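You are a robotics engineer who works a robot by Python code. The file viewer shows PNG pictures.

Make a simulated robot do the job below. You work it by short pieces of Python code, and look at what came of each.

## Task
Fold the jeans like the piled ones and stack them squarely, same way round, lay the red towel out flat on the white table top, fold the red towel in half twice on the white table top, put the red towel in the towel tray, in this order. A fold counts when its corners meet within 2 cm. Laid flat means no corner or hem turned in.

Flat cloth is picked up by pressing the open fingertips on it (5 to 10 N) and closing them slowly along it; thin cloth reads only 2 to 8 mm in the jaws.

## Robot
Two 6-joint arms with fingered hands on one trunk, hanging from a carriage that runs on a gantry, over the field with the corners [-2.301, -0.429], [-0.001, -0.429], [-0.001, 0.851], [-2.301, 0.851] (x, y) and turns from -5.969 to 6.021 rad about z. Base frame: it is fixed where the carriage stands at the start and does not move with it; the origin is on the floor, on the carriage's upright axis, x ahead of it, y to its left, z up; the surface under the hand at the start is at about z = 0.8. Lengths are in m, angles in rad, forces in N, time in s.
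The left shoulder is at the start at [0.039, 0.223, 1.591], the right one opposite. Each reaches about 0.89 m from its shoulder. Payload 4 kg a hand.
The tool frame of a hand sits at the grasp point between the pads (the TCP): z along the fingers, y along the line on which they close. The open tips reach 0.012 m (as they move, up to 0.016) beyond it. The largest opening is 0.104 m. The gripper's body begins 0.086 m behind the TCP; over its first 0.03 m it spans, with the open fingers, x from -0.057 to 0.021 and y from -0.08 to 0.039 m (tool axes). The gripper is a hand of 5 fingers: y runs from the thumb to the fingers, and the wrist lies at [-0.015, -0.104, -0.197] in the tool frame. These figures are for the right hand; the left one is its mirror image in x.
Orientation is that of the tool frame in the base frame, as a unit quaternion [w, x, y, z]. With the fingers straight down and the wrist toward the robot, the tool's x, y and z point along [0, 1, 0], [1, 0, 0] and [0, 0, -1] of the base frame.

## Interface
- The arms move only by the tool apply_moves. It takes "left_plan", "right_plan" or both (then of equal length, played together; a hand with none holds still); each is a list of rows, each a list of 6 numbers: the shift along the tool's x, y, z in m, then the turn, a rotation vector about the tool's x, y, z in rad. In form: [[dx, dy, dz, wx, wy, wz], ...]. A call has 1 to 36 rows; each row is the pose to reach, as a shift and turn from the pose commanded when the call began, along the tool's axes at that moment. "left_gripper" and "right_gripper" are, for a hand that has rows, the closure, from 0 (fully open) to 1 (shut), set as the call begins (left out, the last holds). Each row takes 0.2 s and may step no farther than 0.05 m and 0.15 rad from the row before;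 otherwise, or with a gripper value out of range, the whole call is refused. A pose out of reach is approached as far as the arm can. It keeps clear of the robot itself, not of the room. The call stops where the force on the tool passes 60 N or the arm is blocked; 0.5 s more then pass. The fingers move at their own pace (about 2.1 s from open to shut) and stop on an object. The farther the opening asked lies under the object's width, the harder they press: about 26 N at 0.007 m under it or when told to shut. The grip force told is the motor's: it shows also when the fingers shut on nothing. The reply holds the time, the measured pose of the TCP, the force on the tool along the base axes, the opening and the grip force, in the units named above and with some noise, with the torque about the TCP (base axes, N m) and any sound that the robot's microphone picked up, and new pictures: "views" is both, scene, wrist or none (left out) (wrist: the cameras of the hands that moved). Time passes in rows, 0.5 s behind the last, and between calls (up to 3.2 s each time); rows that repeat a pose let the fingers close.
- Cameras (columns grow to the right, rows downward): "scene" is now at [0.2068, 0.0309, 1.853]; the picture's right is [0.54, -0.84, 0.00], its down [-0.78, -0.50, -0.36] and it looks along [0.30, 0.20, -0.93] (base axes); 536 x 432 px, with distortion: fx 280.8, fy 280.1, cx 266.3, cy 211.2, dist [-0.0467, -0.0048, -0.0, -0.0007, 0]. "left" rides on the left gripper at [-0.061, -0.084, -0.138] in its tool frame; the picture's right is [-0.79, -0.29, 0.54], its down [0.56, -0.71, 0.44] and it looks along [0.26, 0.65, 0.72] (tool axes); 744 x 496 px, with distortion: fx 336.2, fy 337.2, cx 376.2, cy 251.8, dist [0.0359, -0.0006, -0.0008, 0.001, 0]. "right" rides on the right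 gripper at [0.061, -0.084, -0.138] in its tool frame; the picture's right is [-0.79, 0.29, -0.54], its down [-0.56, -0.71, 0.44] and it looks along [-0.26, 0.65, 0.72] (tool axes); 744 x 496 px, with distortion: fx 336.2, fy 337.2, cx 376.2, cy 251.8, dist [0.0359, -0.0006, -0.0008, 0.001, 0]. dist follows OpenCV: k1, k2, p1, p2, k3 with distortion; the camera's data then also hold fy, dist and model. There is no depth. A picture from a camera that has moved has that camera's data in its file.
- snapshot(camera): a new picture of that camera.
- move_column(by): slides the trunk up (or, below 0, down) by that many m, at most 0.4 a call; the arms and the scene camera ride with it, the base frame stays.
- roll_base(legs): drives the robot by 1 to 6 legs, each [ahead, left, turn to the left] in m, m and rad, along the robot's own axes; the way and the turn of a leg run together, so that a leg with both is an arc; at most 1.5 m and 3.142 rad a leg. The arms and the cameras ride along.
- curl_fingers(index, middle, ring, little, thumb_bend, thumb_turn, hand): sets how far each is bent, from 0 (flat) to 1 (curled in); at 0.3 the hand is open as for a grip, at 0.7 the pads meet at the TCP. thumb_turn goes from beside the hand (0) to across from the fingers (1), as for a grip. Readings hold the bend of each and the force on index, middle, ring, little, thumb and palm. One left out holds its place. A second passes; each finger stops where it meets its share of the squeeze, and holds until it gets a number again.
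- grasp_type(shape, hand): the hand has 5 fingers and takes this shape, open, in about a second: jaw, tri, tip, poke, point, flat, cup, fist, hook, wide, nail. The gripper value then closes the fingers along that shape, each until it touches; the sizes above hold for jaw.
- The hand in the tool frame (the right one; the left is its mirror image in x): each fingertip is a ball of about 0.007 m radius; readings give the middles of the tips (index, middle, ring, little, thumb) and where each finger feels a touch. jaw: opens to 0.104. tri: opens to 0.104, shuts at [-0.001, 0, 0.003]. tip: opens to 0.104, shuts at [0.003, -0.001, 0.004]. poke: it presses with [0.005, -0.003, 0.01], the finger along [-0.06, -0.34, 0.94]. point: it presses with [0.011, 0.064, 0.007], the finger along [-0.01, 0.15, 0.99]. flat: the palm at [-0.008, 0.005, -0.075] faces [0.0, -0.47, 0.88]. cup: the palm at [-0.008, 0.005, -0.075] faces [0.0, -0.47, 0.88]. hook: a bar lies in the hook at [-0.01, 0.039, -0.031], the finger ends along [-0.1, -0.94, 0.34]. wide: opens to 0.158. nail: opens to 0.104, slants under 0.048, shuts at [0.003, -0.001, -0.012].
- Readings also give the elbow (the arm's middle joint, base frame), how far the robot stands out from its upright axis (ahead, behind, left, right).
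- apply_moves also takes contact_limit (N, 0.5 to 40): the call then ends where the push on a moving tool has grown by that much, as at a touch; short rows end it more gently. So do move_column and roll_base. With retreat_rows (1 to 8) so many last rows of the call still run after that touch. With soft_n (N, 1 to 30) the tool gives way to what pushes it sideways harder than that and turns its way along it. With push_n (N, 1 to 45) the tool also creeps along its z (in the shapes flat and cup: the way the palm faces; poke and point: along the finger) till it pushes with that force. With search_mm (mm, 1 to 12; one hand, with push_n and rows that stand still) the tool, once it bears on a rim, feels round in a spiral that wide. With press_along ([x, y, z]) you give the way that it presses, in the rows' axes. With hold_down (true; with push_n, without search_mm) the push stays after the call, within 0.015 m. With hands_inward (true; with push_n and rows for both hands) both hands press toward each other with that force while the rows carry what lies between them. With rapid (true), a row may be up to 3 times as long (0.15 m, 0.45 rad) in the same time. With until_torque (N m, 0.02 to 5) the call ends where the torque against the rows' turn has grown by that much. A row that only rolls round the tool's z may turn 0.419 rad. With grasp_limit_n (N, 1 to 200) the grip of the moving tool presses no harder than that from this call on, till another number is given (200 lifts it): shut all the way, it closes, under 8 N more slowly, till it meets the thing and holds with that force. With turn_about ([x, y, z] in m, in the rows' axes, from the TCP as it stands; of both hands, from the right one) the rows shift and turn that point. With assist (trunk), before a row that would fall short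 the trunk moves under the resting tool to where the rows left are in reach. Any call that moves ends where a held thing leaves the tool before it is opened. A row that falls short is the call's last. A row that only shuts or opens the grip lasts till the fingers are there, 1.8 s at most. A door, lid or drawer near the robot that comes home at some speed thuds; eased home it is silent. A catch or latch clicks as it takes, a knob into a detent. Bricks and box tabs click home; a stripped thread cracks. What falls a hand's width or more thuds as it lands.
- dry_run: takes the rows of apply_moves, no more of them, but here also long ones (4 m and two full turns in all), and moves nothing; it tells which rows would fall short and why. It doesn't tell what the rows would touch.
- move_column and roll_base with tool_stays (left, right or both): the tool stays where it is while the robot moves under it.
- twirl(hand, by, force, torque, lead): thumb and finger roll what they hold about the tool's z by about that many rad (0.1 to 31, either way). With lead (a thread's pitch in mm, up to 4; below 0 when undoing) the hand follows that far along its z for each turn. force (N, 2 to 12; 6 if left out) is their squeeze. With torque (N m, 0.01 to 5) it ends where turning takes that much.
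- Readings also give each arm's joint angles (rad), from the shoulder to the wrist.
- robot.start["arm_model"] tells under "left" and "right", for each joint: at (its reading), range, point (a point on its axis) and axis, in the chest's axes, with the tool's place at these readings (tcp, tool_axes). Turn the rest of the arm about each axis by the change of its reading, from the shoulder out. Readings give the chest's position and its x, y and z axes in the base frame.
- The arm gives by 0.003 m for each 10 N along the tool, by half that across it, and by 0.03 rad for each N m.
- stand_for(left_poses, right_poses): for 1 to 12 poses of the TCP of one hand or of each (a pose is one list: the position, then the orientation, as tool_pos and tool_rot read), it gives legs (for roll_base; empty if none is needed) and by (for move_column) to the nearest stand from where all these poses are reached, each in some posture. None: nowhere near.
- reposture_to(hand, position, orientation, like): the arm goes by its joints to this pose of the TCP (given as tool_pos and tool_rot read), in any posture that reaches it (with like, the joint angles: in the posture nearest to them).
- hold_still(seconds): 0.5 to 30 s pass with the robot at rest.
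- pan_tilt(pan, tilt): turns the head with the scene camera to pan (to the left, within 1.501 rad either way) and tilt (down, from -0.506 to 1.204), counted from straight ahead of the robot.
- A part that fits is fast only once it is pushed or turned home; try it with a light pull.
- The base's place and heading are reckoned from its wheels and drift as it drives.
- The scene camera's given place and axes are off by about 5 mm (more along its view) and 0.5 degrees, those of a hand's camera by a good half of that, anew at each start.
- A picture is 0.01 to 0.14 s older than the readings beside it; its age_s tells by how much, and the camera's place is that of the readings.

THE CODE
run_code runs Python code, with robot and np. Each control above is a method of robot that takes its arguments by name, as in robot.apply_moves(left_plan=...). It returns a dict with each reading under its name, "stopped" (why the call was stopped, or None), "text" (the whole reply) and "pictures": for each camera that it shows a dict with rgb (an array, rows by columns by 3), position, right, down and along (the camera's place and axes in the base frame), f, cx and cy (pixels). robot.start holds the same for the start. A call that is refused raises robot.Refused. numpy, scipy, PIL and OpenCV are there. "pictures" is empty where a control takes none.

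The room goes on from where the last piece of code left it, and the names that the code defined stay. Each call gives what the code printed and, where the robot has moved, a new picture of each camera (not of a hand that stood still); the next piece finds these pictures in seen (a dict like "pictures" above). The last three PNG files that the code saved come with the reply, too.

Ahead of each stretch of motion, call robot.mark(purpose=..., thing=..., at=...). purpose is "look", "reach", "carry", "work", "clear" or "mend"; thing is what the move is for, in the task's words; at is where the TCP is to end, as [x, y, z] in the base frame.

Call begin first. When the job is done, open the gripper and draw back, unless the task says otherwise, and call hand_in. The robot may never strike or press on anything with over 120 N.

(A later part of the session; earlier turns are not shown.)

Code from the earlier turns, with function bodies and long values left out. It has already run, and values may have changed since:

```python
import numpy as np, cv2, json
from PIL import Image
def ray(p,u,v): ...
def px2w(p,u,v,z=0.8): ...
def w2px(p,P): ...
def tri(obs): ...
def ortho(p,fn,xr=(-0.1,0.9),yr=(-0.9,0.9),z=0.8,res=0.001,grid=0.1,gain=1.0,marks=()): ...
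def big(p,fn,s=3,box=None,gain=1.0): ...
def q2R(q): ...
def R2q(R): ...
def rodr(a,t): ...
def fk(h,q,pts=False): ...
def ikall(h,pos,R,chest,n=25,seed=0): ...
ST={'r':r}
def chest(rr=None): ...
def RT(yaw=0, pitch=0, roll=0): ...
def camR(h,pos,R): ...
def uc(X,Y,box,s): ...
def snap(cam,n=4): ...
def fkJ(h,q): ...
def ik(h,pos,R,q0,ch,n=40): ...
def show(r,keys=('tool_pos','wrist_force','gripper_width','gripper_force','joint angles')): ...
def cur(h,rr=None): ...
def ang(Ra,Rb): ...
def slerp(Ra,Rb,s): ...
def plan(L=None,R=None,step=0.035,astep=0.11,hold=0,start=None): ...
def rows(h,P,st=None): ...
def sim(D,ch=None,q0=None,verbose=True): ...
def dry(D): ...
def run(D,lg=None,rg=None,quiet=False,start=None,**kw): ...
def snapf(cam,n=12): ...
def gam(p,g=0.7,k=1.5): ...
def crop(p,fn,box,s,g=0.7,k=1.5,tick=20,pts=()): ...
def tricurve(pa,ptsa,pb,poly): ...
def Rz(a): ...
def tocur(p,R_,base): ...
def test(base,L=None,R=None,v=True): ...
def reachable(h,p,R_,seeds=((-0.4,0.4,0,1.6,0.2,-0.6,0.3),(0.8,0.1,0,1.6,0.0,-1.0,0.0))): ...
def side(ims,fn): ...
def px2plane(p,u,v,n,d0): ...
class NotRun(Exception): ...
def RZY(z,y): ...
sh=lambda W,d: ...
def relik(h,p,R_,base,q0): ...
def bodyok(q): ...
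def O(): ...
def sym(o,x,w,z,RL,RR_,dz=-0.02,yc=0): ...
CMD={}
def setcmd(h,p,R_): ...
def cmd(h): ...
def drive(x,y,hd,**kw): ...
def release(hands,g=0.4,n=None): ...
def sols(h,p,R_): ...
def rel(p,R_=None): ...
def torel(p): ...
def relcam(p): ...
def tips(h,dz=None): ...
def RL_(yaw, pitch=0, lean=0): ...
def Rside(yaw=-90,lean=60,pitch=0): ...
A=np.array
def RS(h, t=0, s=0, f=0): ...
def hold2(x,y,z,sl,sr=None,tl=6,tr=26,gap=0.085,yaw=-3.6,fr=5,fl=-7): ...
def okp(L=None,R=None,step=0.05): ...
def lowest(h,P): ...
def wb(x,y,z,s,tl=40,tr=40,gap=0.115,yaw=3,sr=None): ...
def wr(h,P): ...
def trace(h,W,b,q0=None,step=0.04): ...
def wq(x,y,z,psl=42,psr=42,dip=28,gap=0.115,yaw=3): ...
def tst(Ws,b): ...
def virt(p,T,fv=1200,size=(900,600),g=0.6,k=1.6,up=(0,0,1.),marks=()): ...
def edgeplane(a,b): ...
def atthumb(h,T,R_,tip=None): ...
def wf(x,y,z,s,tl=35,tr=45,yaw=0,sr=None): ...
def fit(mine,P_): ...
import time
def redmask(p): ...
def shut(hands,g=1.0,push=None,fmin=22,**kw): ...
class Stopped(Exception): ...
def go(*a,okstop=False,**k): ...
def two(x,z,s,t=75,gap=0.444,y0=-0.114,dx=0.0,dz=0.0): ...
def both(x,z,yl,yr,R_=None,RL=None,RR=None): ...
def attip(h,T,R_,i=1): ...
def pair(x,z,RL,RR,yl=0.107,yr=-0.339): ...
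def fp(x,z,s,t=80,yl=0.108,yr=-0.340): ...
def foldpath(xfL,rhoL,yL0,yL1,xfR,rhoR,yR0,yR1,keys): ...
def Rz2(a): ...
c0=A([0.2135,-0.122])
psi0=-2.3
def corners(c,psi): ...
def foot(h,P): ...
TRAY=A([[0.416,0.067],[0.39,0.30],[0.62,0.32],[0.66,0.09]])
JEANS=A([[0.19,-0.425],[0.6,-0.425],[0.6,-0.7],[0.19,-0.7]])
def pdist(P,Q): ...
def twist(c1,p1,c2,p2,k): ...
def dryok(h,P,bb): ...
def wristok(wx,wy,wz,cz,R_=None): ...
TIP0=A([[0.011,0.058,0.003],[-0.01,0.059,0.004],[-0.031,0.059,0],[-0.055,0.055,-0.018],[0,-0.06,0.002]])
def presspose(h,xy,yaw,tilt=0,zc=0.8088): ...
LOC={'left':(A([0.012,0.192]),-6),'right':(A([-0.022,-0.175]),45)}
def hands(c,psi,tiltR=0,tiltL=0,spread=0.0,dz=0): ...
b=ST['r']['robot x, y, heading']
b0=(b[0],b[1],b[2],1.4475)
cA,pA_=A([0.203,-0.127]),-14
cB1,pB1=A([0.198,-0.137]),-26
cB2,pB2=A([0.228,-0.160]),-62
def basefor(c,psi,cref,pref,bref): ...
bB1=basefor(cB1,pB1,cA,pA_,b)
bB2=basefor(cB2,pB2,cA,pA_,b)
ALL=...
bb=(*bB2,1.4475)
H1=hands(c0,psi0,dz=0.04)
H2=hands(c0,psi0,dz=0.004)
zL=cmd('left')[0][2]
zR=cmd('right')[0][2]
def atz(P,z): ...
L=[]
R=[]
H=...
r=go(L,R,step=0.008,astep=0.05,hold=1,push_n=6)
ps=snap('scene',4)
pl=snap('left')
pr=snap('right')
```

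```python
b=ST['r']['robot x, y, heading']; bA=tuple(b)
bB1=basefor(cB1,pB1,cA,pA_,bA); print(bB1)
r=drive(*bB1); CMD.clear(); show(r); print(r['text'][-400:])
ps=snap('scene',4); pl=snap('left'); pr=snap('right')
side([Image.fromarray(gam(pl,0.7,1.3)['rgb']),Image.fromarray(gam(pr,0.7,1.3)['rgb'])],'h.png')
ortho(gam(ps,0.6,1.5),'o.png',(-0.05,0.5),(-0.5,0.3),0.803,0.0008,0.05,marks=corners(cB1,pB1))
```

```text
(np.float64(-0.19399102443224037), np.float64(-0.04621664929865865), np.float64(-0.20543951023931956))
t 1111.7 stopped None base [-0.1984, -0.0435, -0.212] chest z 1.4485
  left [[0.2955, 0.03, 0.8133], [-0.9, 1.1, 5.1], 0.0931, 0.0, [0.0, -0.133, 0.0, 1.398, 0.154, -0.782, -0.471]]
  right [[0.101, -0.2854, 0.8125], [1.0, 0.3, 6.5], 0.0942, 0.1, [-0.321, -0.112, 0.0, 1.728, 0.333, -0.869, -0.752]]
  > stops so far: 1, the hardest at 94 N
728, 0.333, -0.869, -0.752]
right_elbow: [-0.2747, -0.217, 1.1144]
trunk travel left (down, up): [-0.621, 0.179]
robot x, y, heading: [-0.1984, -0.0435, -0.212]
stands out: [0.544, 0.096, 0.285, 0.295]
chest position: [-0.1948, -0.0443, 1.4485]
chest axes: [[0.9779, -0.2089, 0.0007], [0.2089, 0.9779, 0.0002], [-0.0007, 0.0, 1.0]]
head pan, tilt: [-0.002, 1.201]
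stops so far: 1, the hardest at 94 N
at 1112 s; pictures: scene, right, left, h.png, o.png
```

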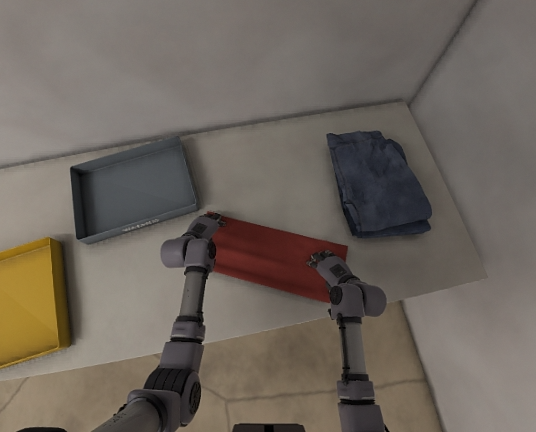

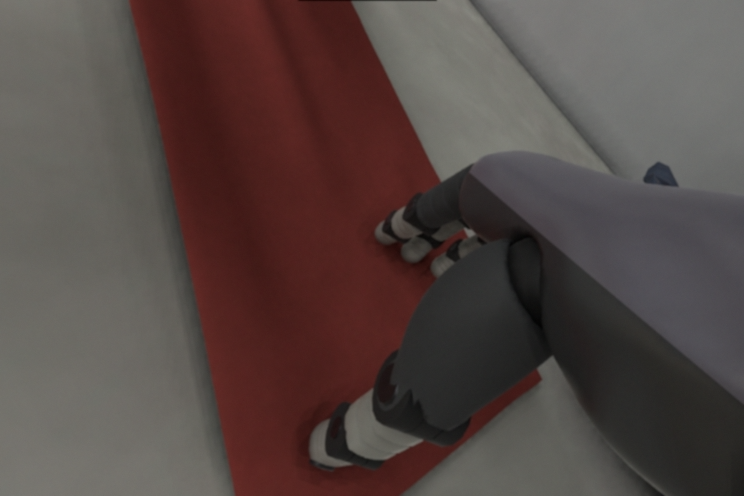

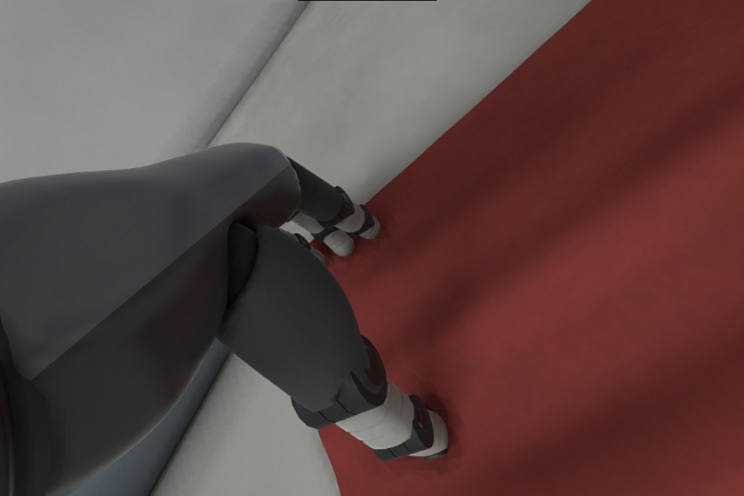

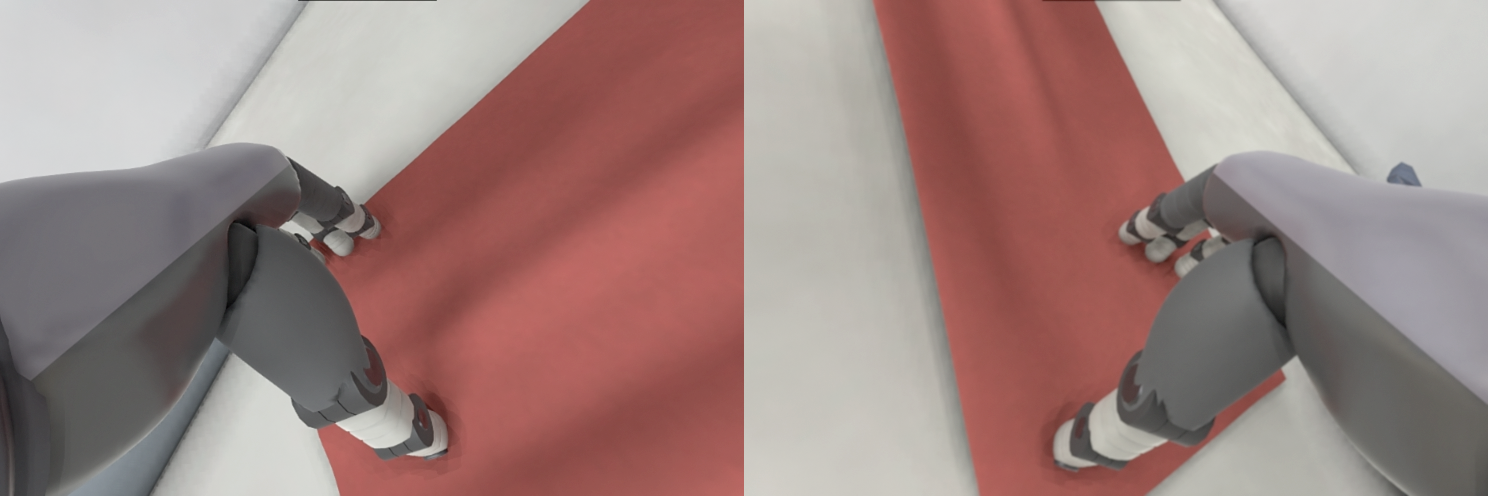

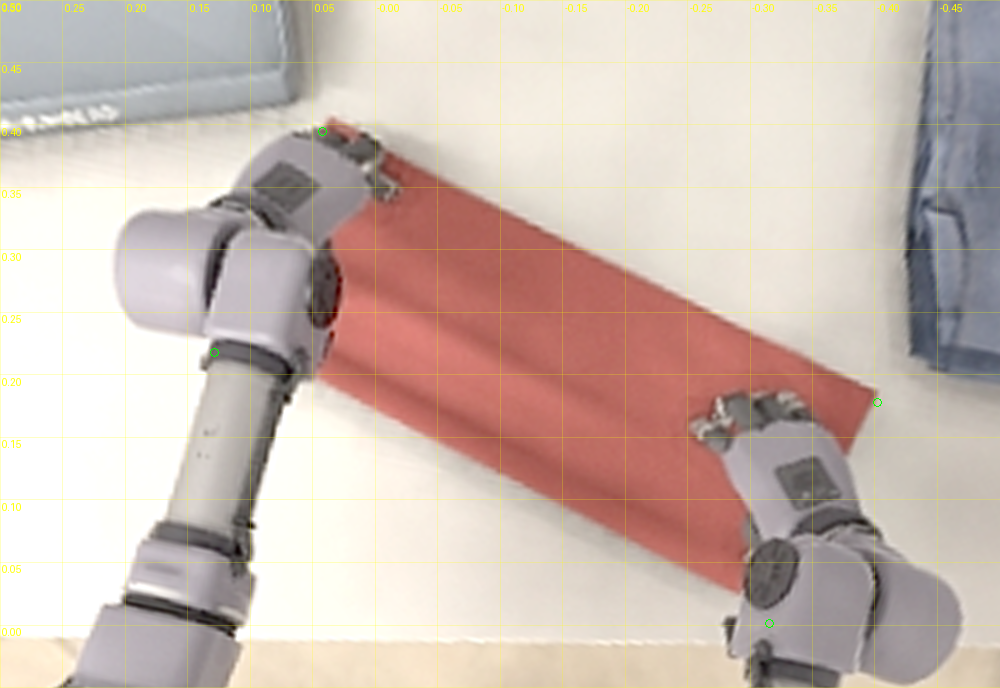

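```python
cB2,pB2=A([0.231,-0.163]),-64
bB2=basefor(cB2,pB2,cA,pA_,bA); print(bB2)
r=drive(*bB2); CMD.clear(); show(r)
ps=snap('scene',4); pl=snap('left'); pr=snap('right')
side([Image.fromarray(gam(pl,0.7,1.3)['rgb']),Image.fromarray(gam(pr,0.7,1.3)['rgb'])],'h.png')
ortho(gam(ps,0.6,1.5),'o.png',(-0.1,0.55),(-0.5,0.3),0.803,0.0008,0.05,marks=corners(cB2,pB2))
print(np.round(tips('left'),3)); print(np.round(tips('right'),3))
```

```text
(np.float64(-0.022001330942126224), np.float64(0.14987202901747657), np.float64(-0.8686646259971648))
t 1116.4 stopped None base [-0.0182, 0.1523, -0.862] chest z 1.4485
  left [[0.4157, -0.0857, 0.812], [-0.1, 0.8, 2.8], 0.099, 0.0, [-0.002, -0.133, 0.0, 1.401, 0.154, -0.782, -0.473]]
  right [[0.0687, -0.2186, 0.8123], [0.9, -0.2, 0.5], 0.0935, 0.1, [-0.321, -0.112, 0.0, 1.73, 0.333, -0.874, -0.75]]
  > stops so far: 1, the hardest at 94 N
[[ 0.425 -0.144  0.81 ]
 [ 0.446 -0.139  0.809]
 [ 0.465 -0.131  0.812]
 [ 0.486 -0.119  0.831]
 [ 0.395 -0.031  0.81 ]]
[[ 0.126 -0.226  0.81 ]
 [ 0.122 -0.247  0.809]
 [ 0.115 -0.267  0.813]
 [ 0.103 -0.289  0.831]
 [ 0.017 -0.2    0.809]]
at 1117 s; pictures: scene, right, left, h.png, o.png
```

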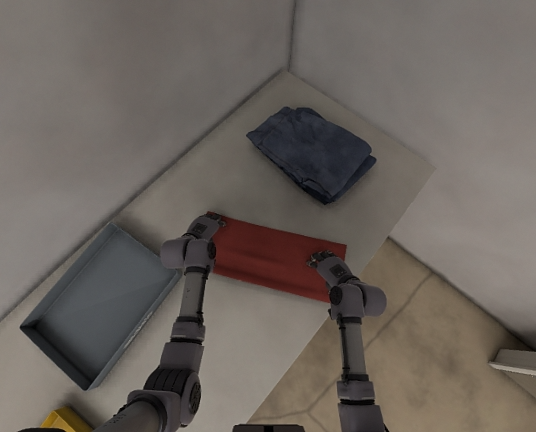

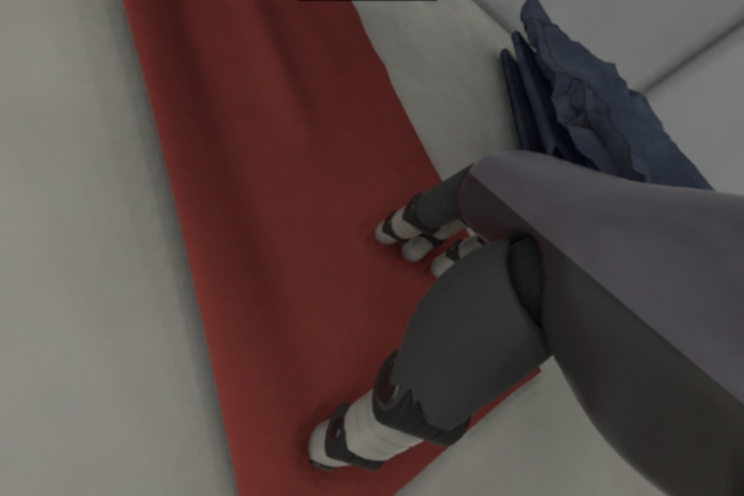

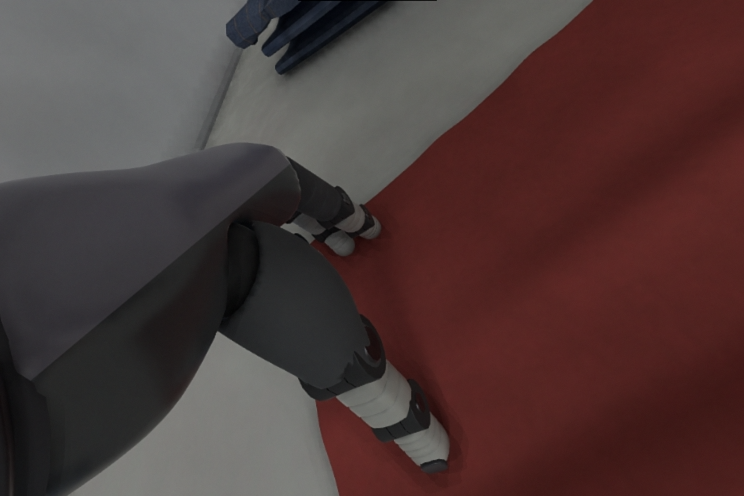

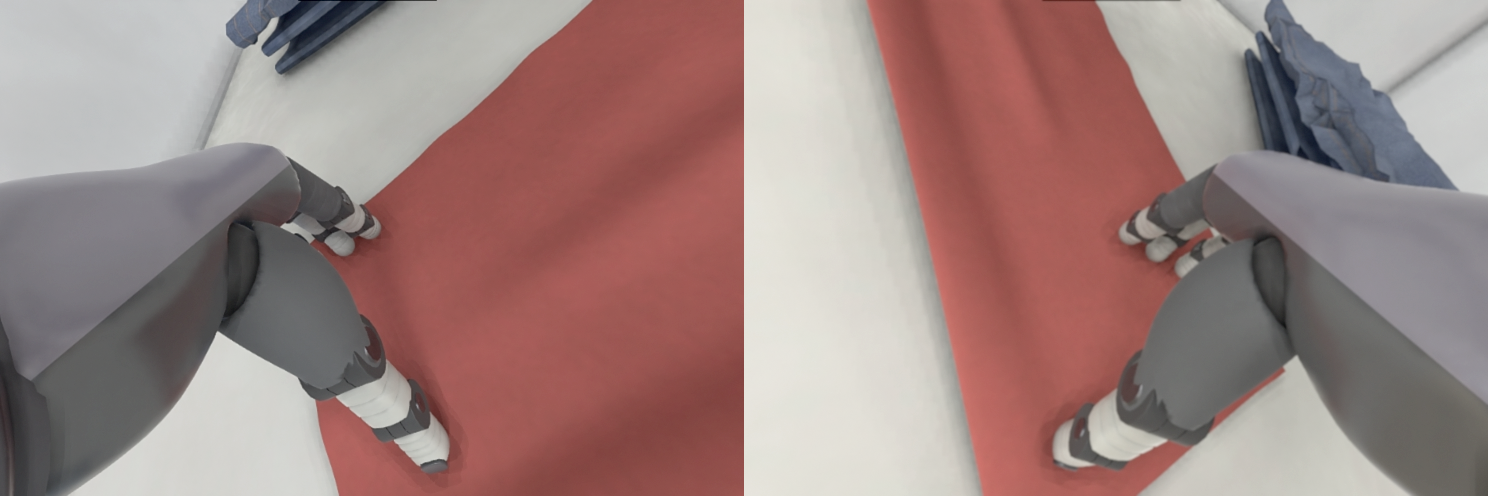

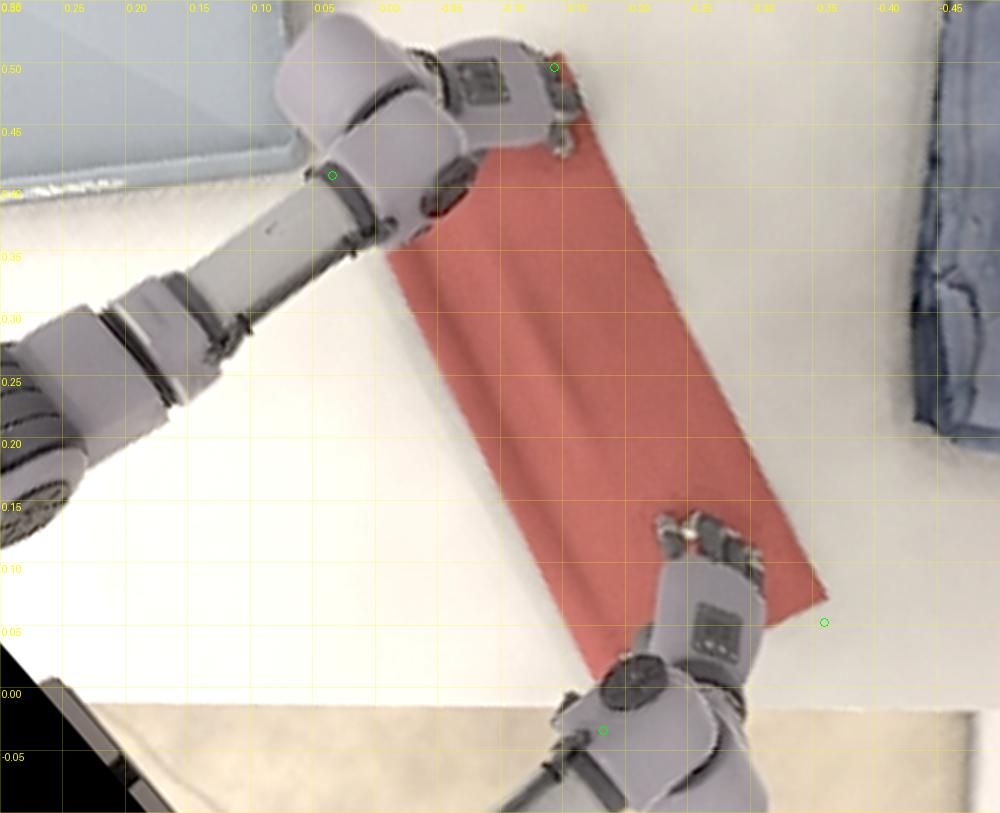

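```python
cN,pN=A([0.237,-0.160]),-63.6
H=hands(cN,pN,spread=0.001); print([np.round(H[i][0]-cur(h)[0],4) for i,h in enumerate(('left','right'))])
offL=cur('left')[0]-H[0][0]; offR=cur('right')[0]-H[1][0]; offL[2]=offR[2]=0
cE,pE=A([0.230,-0.182]),-90.3
def phaseC(dzL,dzR):
    L=[];R=[]
    for k in np.linspace(1/8,1,8):
        H=hands(cN+(cE-cN)*k,pN+(pE-pN)*k,tiltR=24*k**1.3,spread=0.001+0.002*k); L.append((H[0][0]+offL+[0,0,dzL],H[0][1])); R.append((H[1][0]+offR+[0,0,dzR],H[1][1]))
    return L,R
L,R=phaseC(0,0); print(okp(L,R)); print(np.round(L[-1][0],3),np.round(R[-1][0],3), H[0][0][2],H[1][0][2])
```

```text
[array([-0.001,  0.001, -0.   ]), array([ 0.001,  0.   , -0.001])]
every row is in reach
[ 0.425 -0.196  0.812] [ 0.051 -0.159  0.816] 0.8118468397765498 0.8118468397765498
at 1119 s; pictures: scene
```

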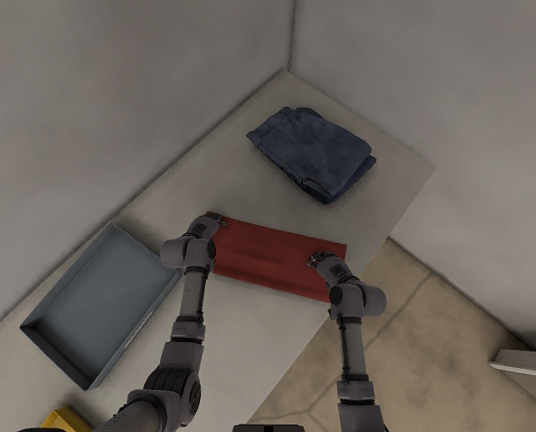

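```python
r=go([cur('left')],[cur('right')],step=0.01,hold=2,push_n=5)
dzL=cur('left')[0][2]-0.81185; dzR=cur('right')[0][2]-0.81185
L,R=phaseC(dzL,dzR)
r=go(L,R,step=0.009,astep=0.05,hold=1,push_n=5,press_along=[0,0,1])
ps=snap('scene',4); pl=snap('left'); pr=snap('right')
side([Image.fromarray(gam(pl,0.7,1.3)['rgb']),Image.fromarray(gam(pr,0.7,1.3)['rgb'])],'h.png')
ortho(gam(ps,0.6,1.5),'o.png',(-0.1,0.55),(-0.5,0.3),0.803,0.0008,0.05,marks=corners(cE,pE))
print(np.round(tips('left'),3)); print(np.round(tips('right'),3))
```

```text
t 1121.6 stopped None base [-0.0179, 0.1525, -0.862] chest z 1.4486
  left [[0.4162, -0.0856, 0.8113], [-1.6, 1.0, 5.7], 0.0986, 0.1, [0.0, -0.133, 0.0, 1.393, 0.155, -0.775, -0.475]]
  right [[0.0704, -0.2195, 0.8121], [-0.3, 1.7, 4.8], 0.0943, 0.0, [-0.319, -0.112, 0.0, 1.726, 0.332, -0.873, -0.749]]
  > left joints allow a turn about the tool's z of: [1.745, -0.175]
  > right joints allow a turn about the tool's z of: [0.175, -2.269]
  > stops so far: 1, the hardest at 94 N
t 1125.2 stopped None base [-0.0179, 0.1525, -0.862] chest z 1.4475
  left [[0.4251, -0.197, 0.8124], [0.5, 1.2, 4.7], 0.1031, 0.1, [0.417, -0.138, 0.0, 0.887, 0.438, -0.864, -1.004]]
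  right [[0.0519, -0.1601, 0.8145], [0.7, -1.1, 5.0], 0.0936, 0.1, [-0.524, -0.061, 0.0, 1.803, 0.635, -0.641, -0.393]]
  > left joints allow a turn about the tool's z of: [0.349, -0.349]
  > right joints allow a turn about the tool's z of: [0.175, -2.793]
  > stops so far: 1, the hardest at 94 N
[[ 0.408 -0.253  0.81 ]
 [ 0.428 -0.257  0.809]
 [ 0.449 -0.259  0.813]
 [ 0.474 -0.258  0.831]
 [ 0.431 -0.138  0.809]]
[[ 0.1   -0.192  0.821]
 [ 0.089 -0.208  0.812]
 [ 0.074 -0.223  0.807]
 [ 0.05  -0.24   0.814]
 [ 0.015 -0.12   0.808]]
at 1126 s; pictures: scene, right, left, h.png, o.png
```

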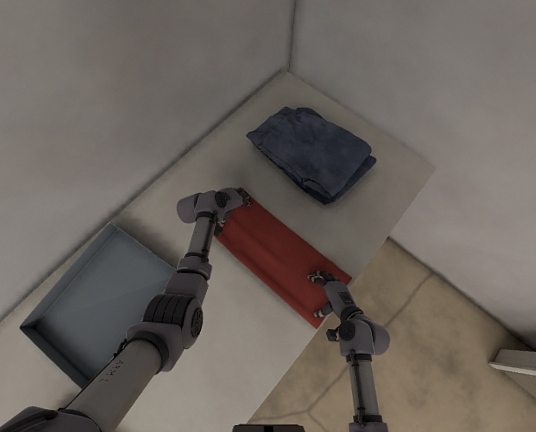

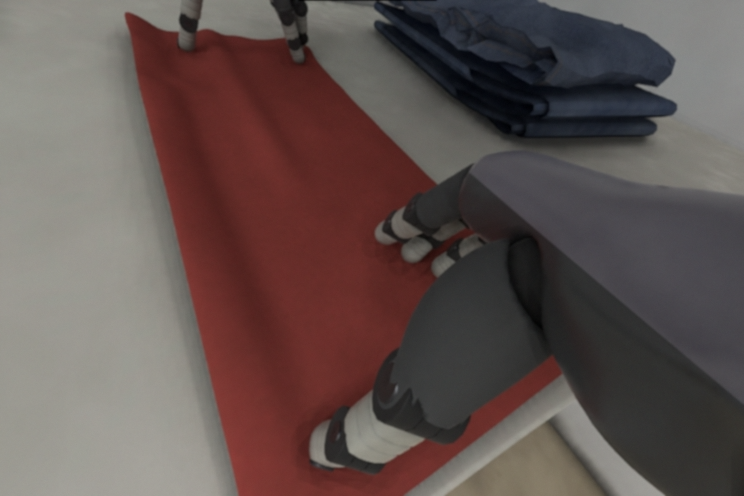

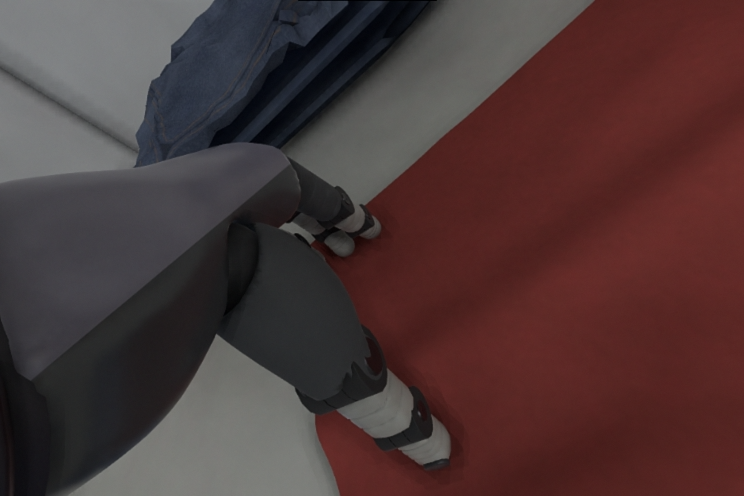

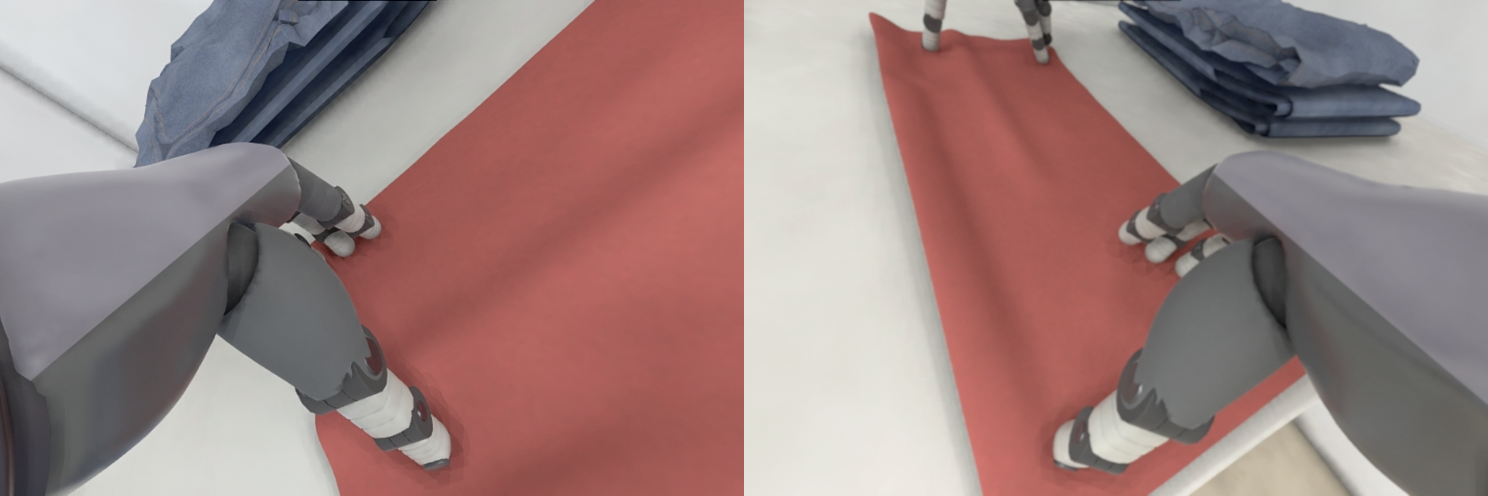

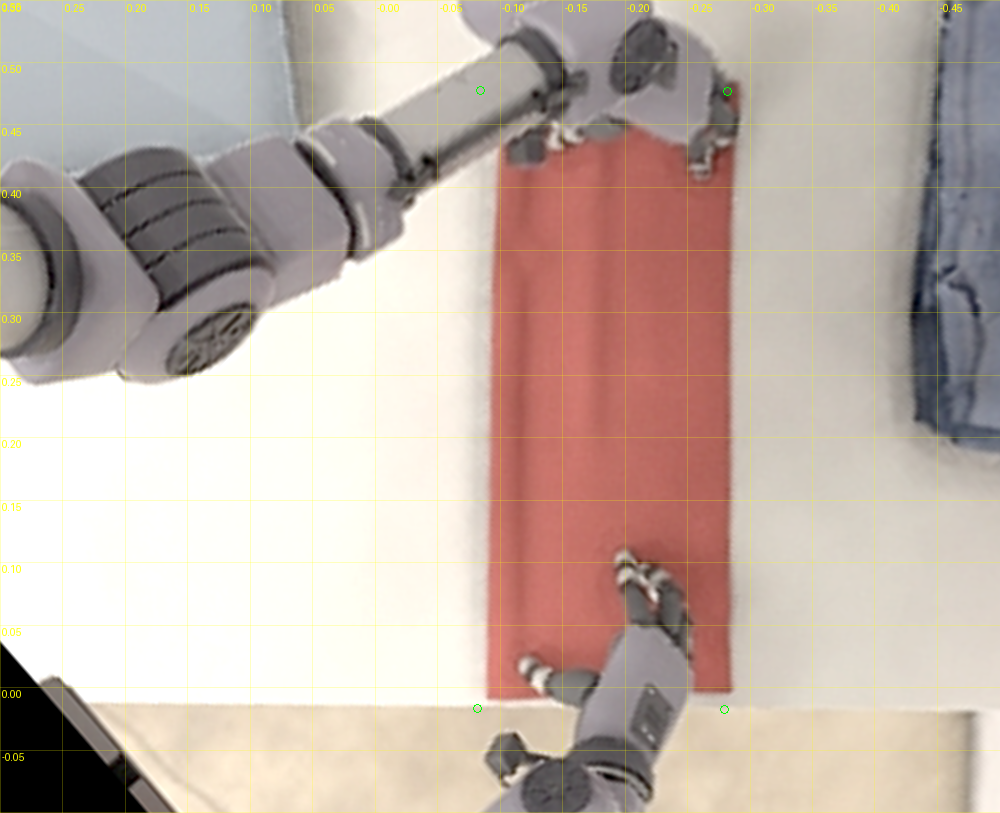

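```python
def relok(h,x,y,z,R_,cz=1.4475):
    return dryok(h,(A([x,y,z]),R_),(0,0,0,cz))
t0=time.time()
XS=np.arange(0.30,0.70,0.03)
print('x   ',' '.join('%2d'%round(x*100) for x in XS))
for nm,R_,z in (('scoop y30 p30 r12',RT(30,30,12),0.805),('press y30 p15 r12',RT(30,15,12),0.805),('press y35 p15 r12',RT(35,15,12),0.805),('t60 s-15 z.86',RS('right',60,-15),0.86),('t50 s-15 z.92',RS('right',50,-15),0.92),('t50 s0 z1.04',RS('right',50,0),1.04),('t40 s0 z1.04',RS('right',40,0),1.04),('t50 s10 z.92',RS('right',50,10),0.92),('t60 s20 z.83',RS('right',60,20),0.83),('t55 s30 z.83',RS('right',55,30),0.83)):
    print(' '.join(' X' if relok('right',x,-0.077,z,R_) else ' .' for x in XS).rjust(len(XS)*3+4),nm)
print(time.time()-t0)
```

```text
x    30 33 36 39 42 45 48 51 54 57 60 63 66 69
      X  X  X  X  X  X  X  X  X  X  .  .  .  . scoop y30 p30 r12
      X  X  X  X  X  X  X  X  X  X  X  .  .  . press y30 p15 r12
      X  X  X  X  X  X  X  X  X  X  .  .  .  . press y35 p15 r12
      .  .  .  .  .  .  X  X  X  X  X  X  X  . t60 s-15 z.86
      X  X  X  X  X  X  X  X  X  X  X  X  X  X t50 s-15 z.92
      .  .  .  .  .  .  .  .  X  X  X  X  X  X t50 s0 z1.04
      .  X  X  X  X  X  X  X  X  X  X  X  X  X t40 s0 z1.04
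      .  .  .  .  X  X  X  X  X  X  X  X  X  . t50 s10 z.92
      .  .  .  .  .  X  X  X  X  X  .  .  .  . t60 s20 z.83
      .  .  X  X  X  X  X  X  X  .  .  .  .  . t55 s30 z.83
52.599674224853516
at 1130 s; pictures: scene, left
```

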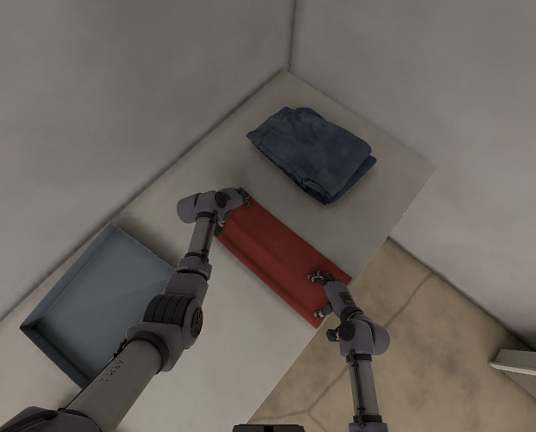

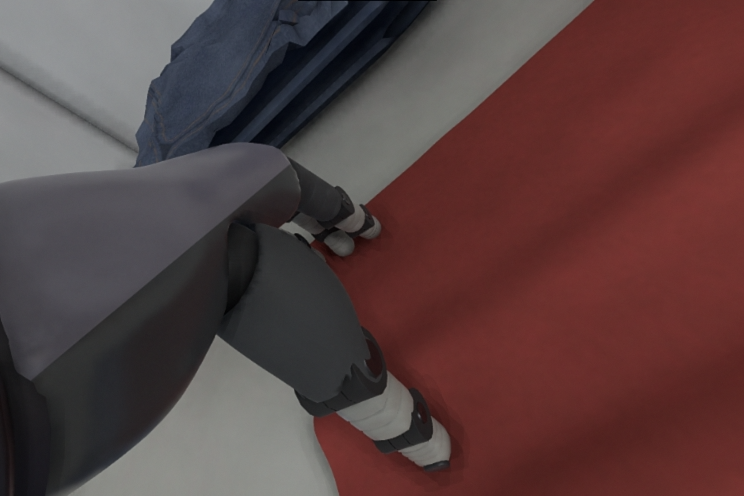

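```python
def RN(h,yaw,pit,roll): sg=1 if h=='right' else -1; return RT(sg*yaw,pit,sg*roll)
for yw,ro in ((20,12),(25,10),(25,12)):
    print(yw,ro,[ [int(relok('right',x,-0.07,0.805,RN('right',yw,p,ro))) for x in (0.33,0.36,0.39)] for p in (15,30)])
b=ST['r']['robot x, y, heading']
def fromrel(p,R_): return (A([b[0],b[1],0])+Rz(b[2])@A(p),Rz(b[2])@R_)
pL,RL_=cur('left'); pR,RR_=cur('right')
L=[(pL+[0,0,0.025],RL_),(pL+[-0.02,0.02,0.07],RL_),fromrel((0.38,0.09,0.90),RN('left',25,15,12))]
R=[(pR+[0,0,0.025],RR_),(pR+[0.01,-0.005,0.06],RR_),fromrel((0.38,-0.09,0.90),RN('right',25,15,12))]
print(okp(L,R))
```

```text
20 12 [[0, 0, 0], [1, 1, 1]]
25 10 [[0, 0, 0], [1, 1, 1]]
25 12 [[0, 0, 0], [1, 1, 1]]
left hand would fall short: row 4, 5 (row 4: the arm would meet the robot's body; short by 0.042 m and 0.14 rad; another posture of the arm reaches the last pose; with assist the robot looks for a place from which the rows are in reach)
at 1132 s; pictures: scene, left
```

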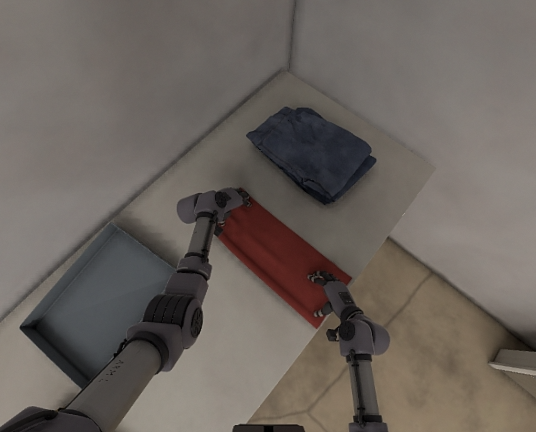

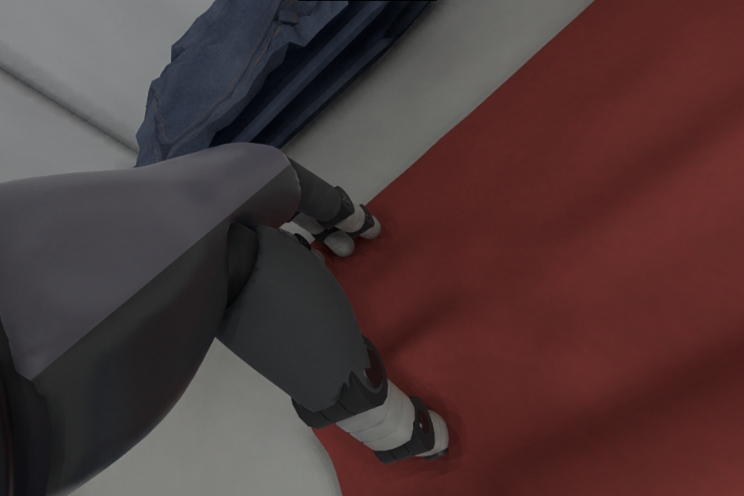

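```python
pL,RL_=cur('left'); pR,RR_=cur('right')
L=[(pL+[0,0,0.025],RL_),(pL+[-0.02,0.03,0.06],RL_),fromrel((0.40,0.115,0.89),RN('left',30,15,12))]
R=[(pR+[0,0,0.025],RR_),(pR+[0.005,-0.01,0.05],RR_),fromrel((0.40,-0.115,0.89),RN('right',30,15,12))]
robot.mark(purpose='clear',thing='red towel',at=[float(v) for v in L[-1][0]])
r=go(L,R,step=0.03,lg=0.3,rg=0.3)
ps=snap('scene',4); pl=snap('left'); pr=snap('right')
side([Image.fromarray(gam(pl,0.7,1.3)['rgb']),Image.fromarray(gam(pr,0.7,1.3)['rgb'])],'h.png')
ortho(gam(ps,0.6,1.5),'o.png',(-0.1,0.55),(-0.5,0.3),0.803,0.0008,0.05)
```

```text
t 1134.4 stopped None base [-0.0179, 0.1525, -0.862] chest z 1.4474
  left [[0.3315, -0.0751, 0.8891], [-0.1, 0.0, -0.2], 0.0746, 0.1, [-0.236, -0.096, 0.0, 1.836, 0.637, -0.976, -0.726]]
  right [[0.1532, -0.2263, 0.8904], [-0.2, -0.1, 0.2], 0.0728, 0.1, [-0.243, -0.105, 0.0, 1.845, 0.632, -0.974, -0.73]]
  > left joints allow a turn about the tool's z of: [1.92, -0.175]
  > right joints allow a turn about the tool's z of: [0.175, -1.92]
  > stops so far: 1, the hardest at 94 N
at 1134 s; pictures: scene, right, left, h.png, o.png
```

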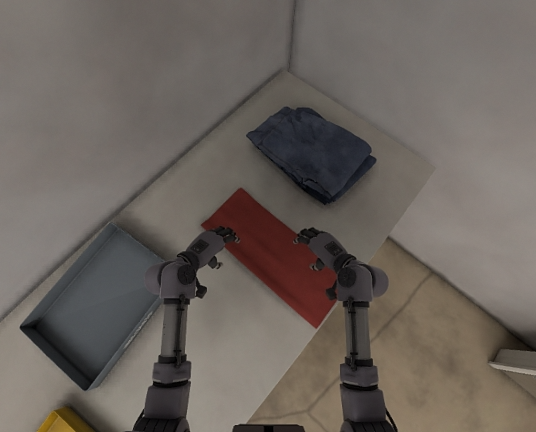

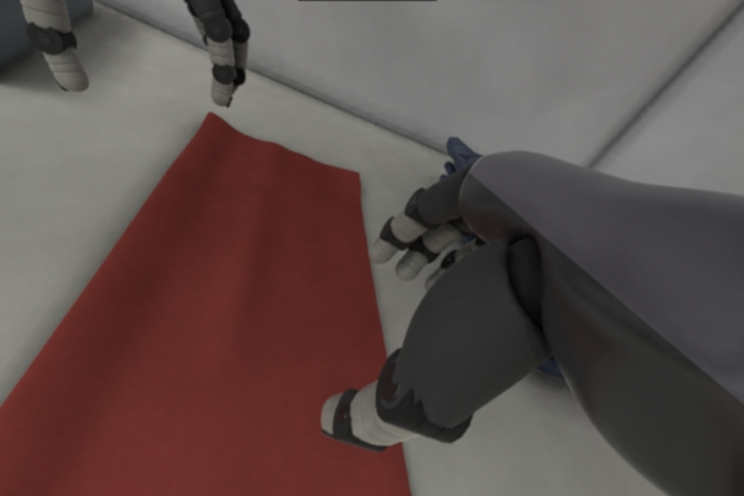

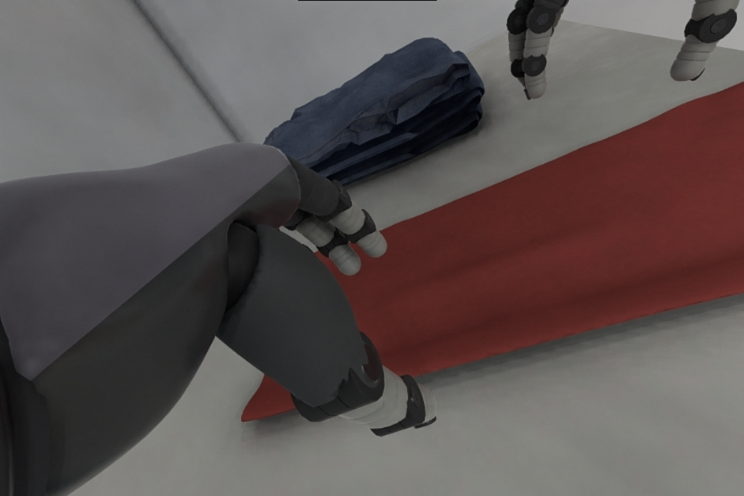

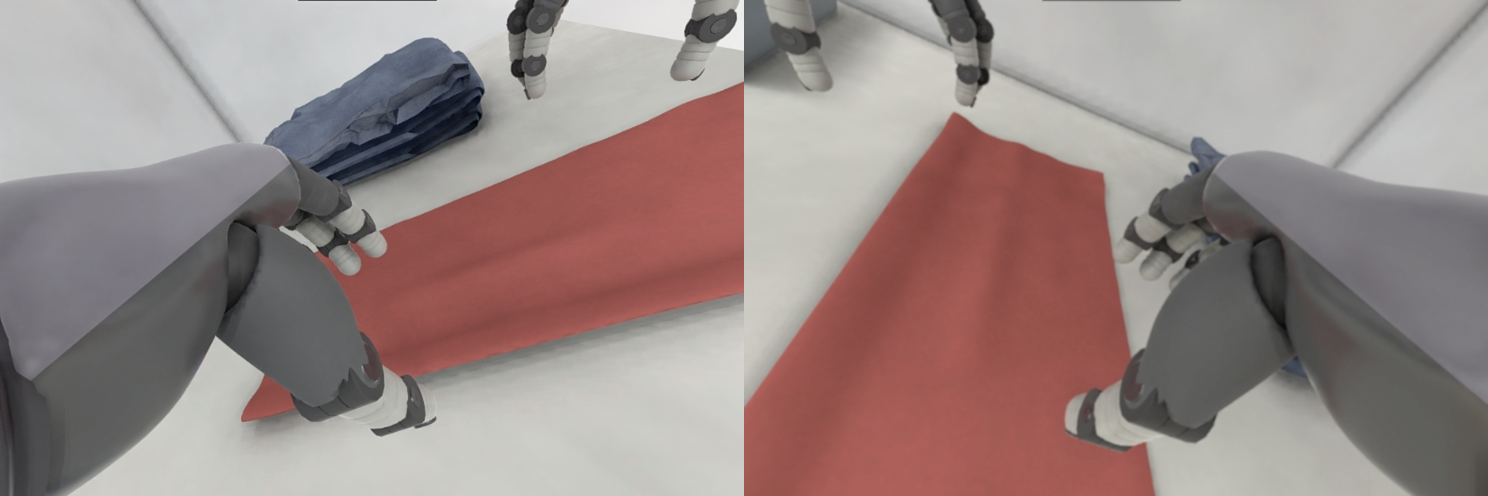

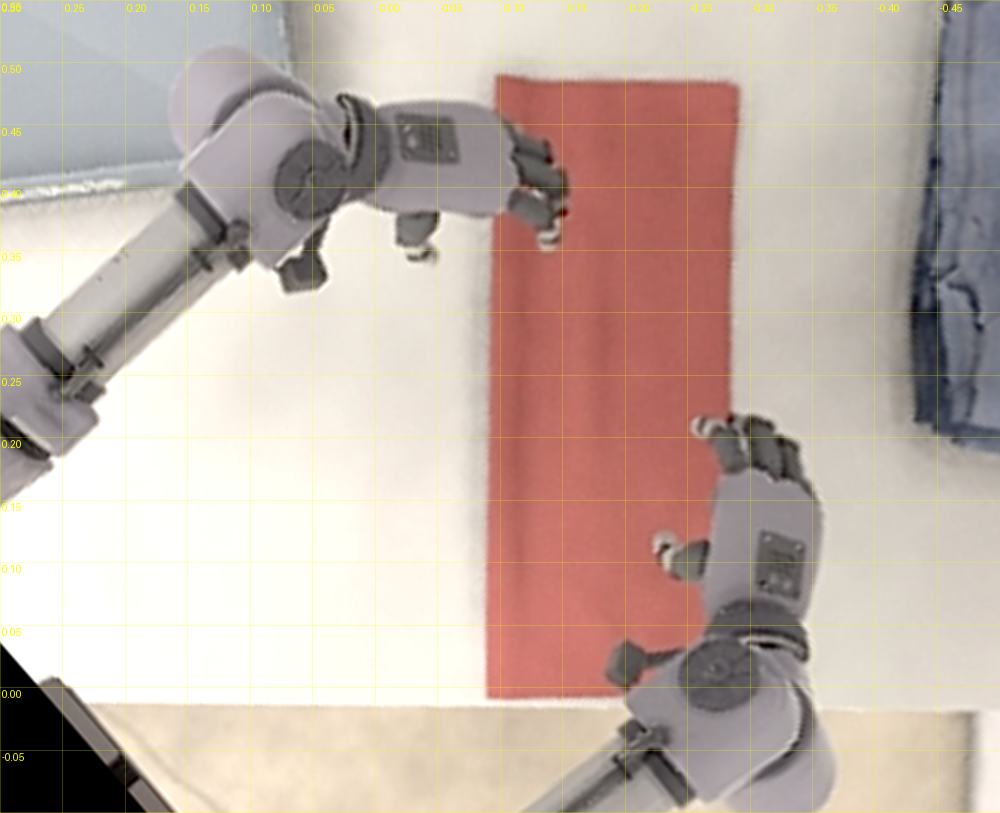

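```python
robot.mark(purpose='reach',thing='red towel (near end of the strip)',at=[0.0,-0.11,0.89])
r=drive(-0.41,-0.188,0.0); CMD.clear(); show(r)
ps=snap('scene',6); pl=snap('left',6); pr=snap('right',6)
side([Image.fromarray(gam(pl,0.7,1.3)['rgb']),Image.fromarray(gam(pr,0.7,1.3)['rgb'])],'h.png')
ortho(gam(ps,0.6,1.5),'o.png',(-0.1,0.55),(-0.5,0.3),0.803,0.0008,0.05)
side([ortho(gam(pl,0.8,1.3),None,(-0.06,0.16),(-0.32,-0.04),0.803,0.0004,0.02),ortho(gam(pr,0.8,1.3),None,(-0.06,0.16),(-0.32,-0.04),0.803,0.0004,0.02)],'c.png')
```

```text
t 1137.8 stopped None base [-0.4111, -0.1899, 0.008] chest z 1.448
  left [[-0.0117, -0.0707, 0.888], [0.2, 0.5, 0.7], 0.0746, 0.0, [-0.236, -0.098, 0.0, 1.834, 0.637, -0.976, -0.728]]
  right [[-0.0117, -0.3039, 0.8899], [-0.3, -0.2, -0.5], 0.0728, 0.1, [-0.243, -0.103, 0.0, 1.841, 0.635, -0.974, -0.73]]
  > stops so far: 1, the hardest at 94 N
at 1138 s; pictures: scene, right, left, h.png, o.png, c.png
```

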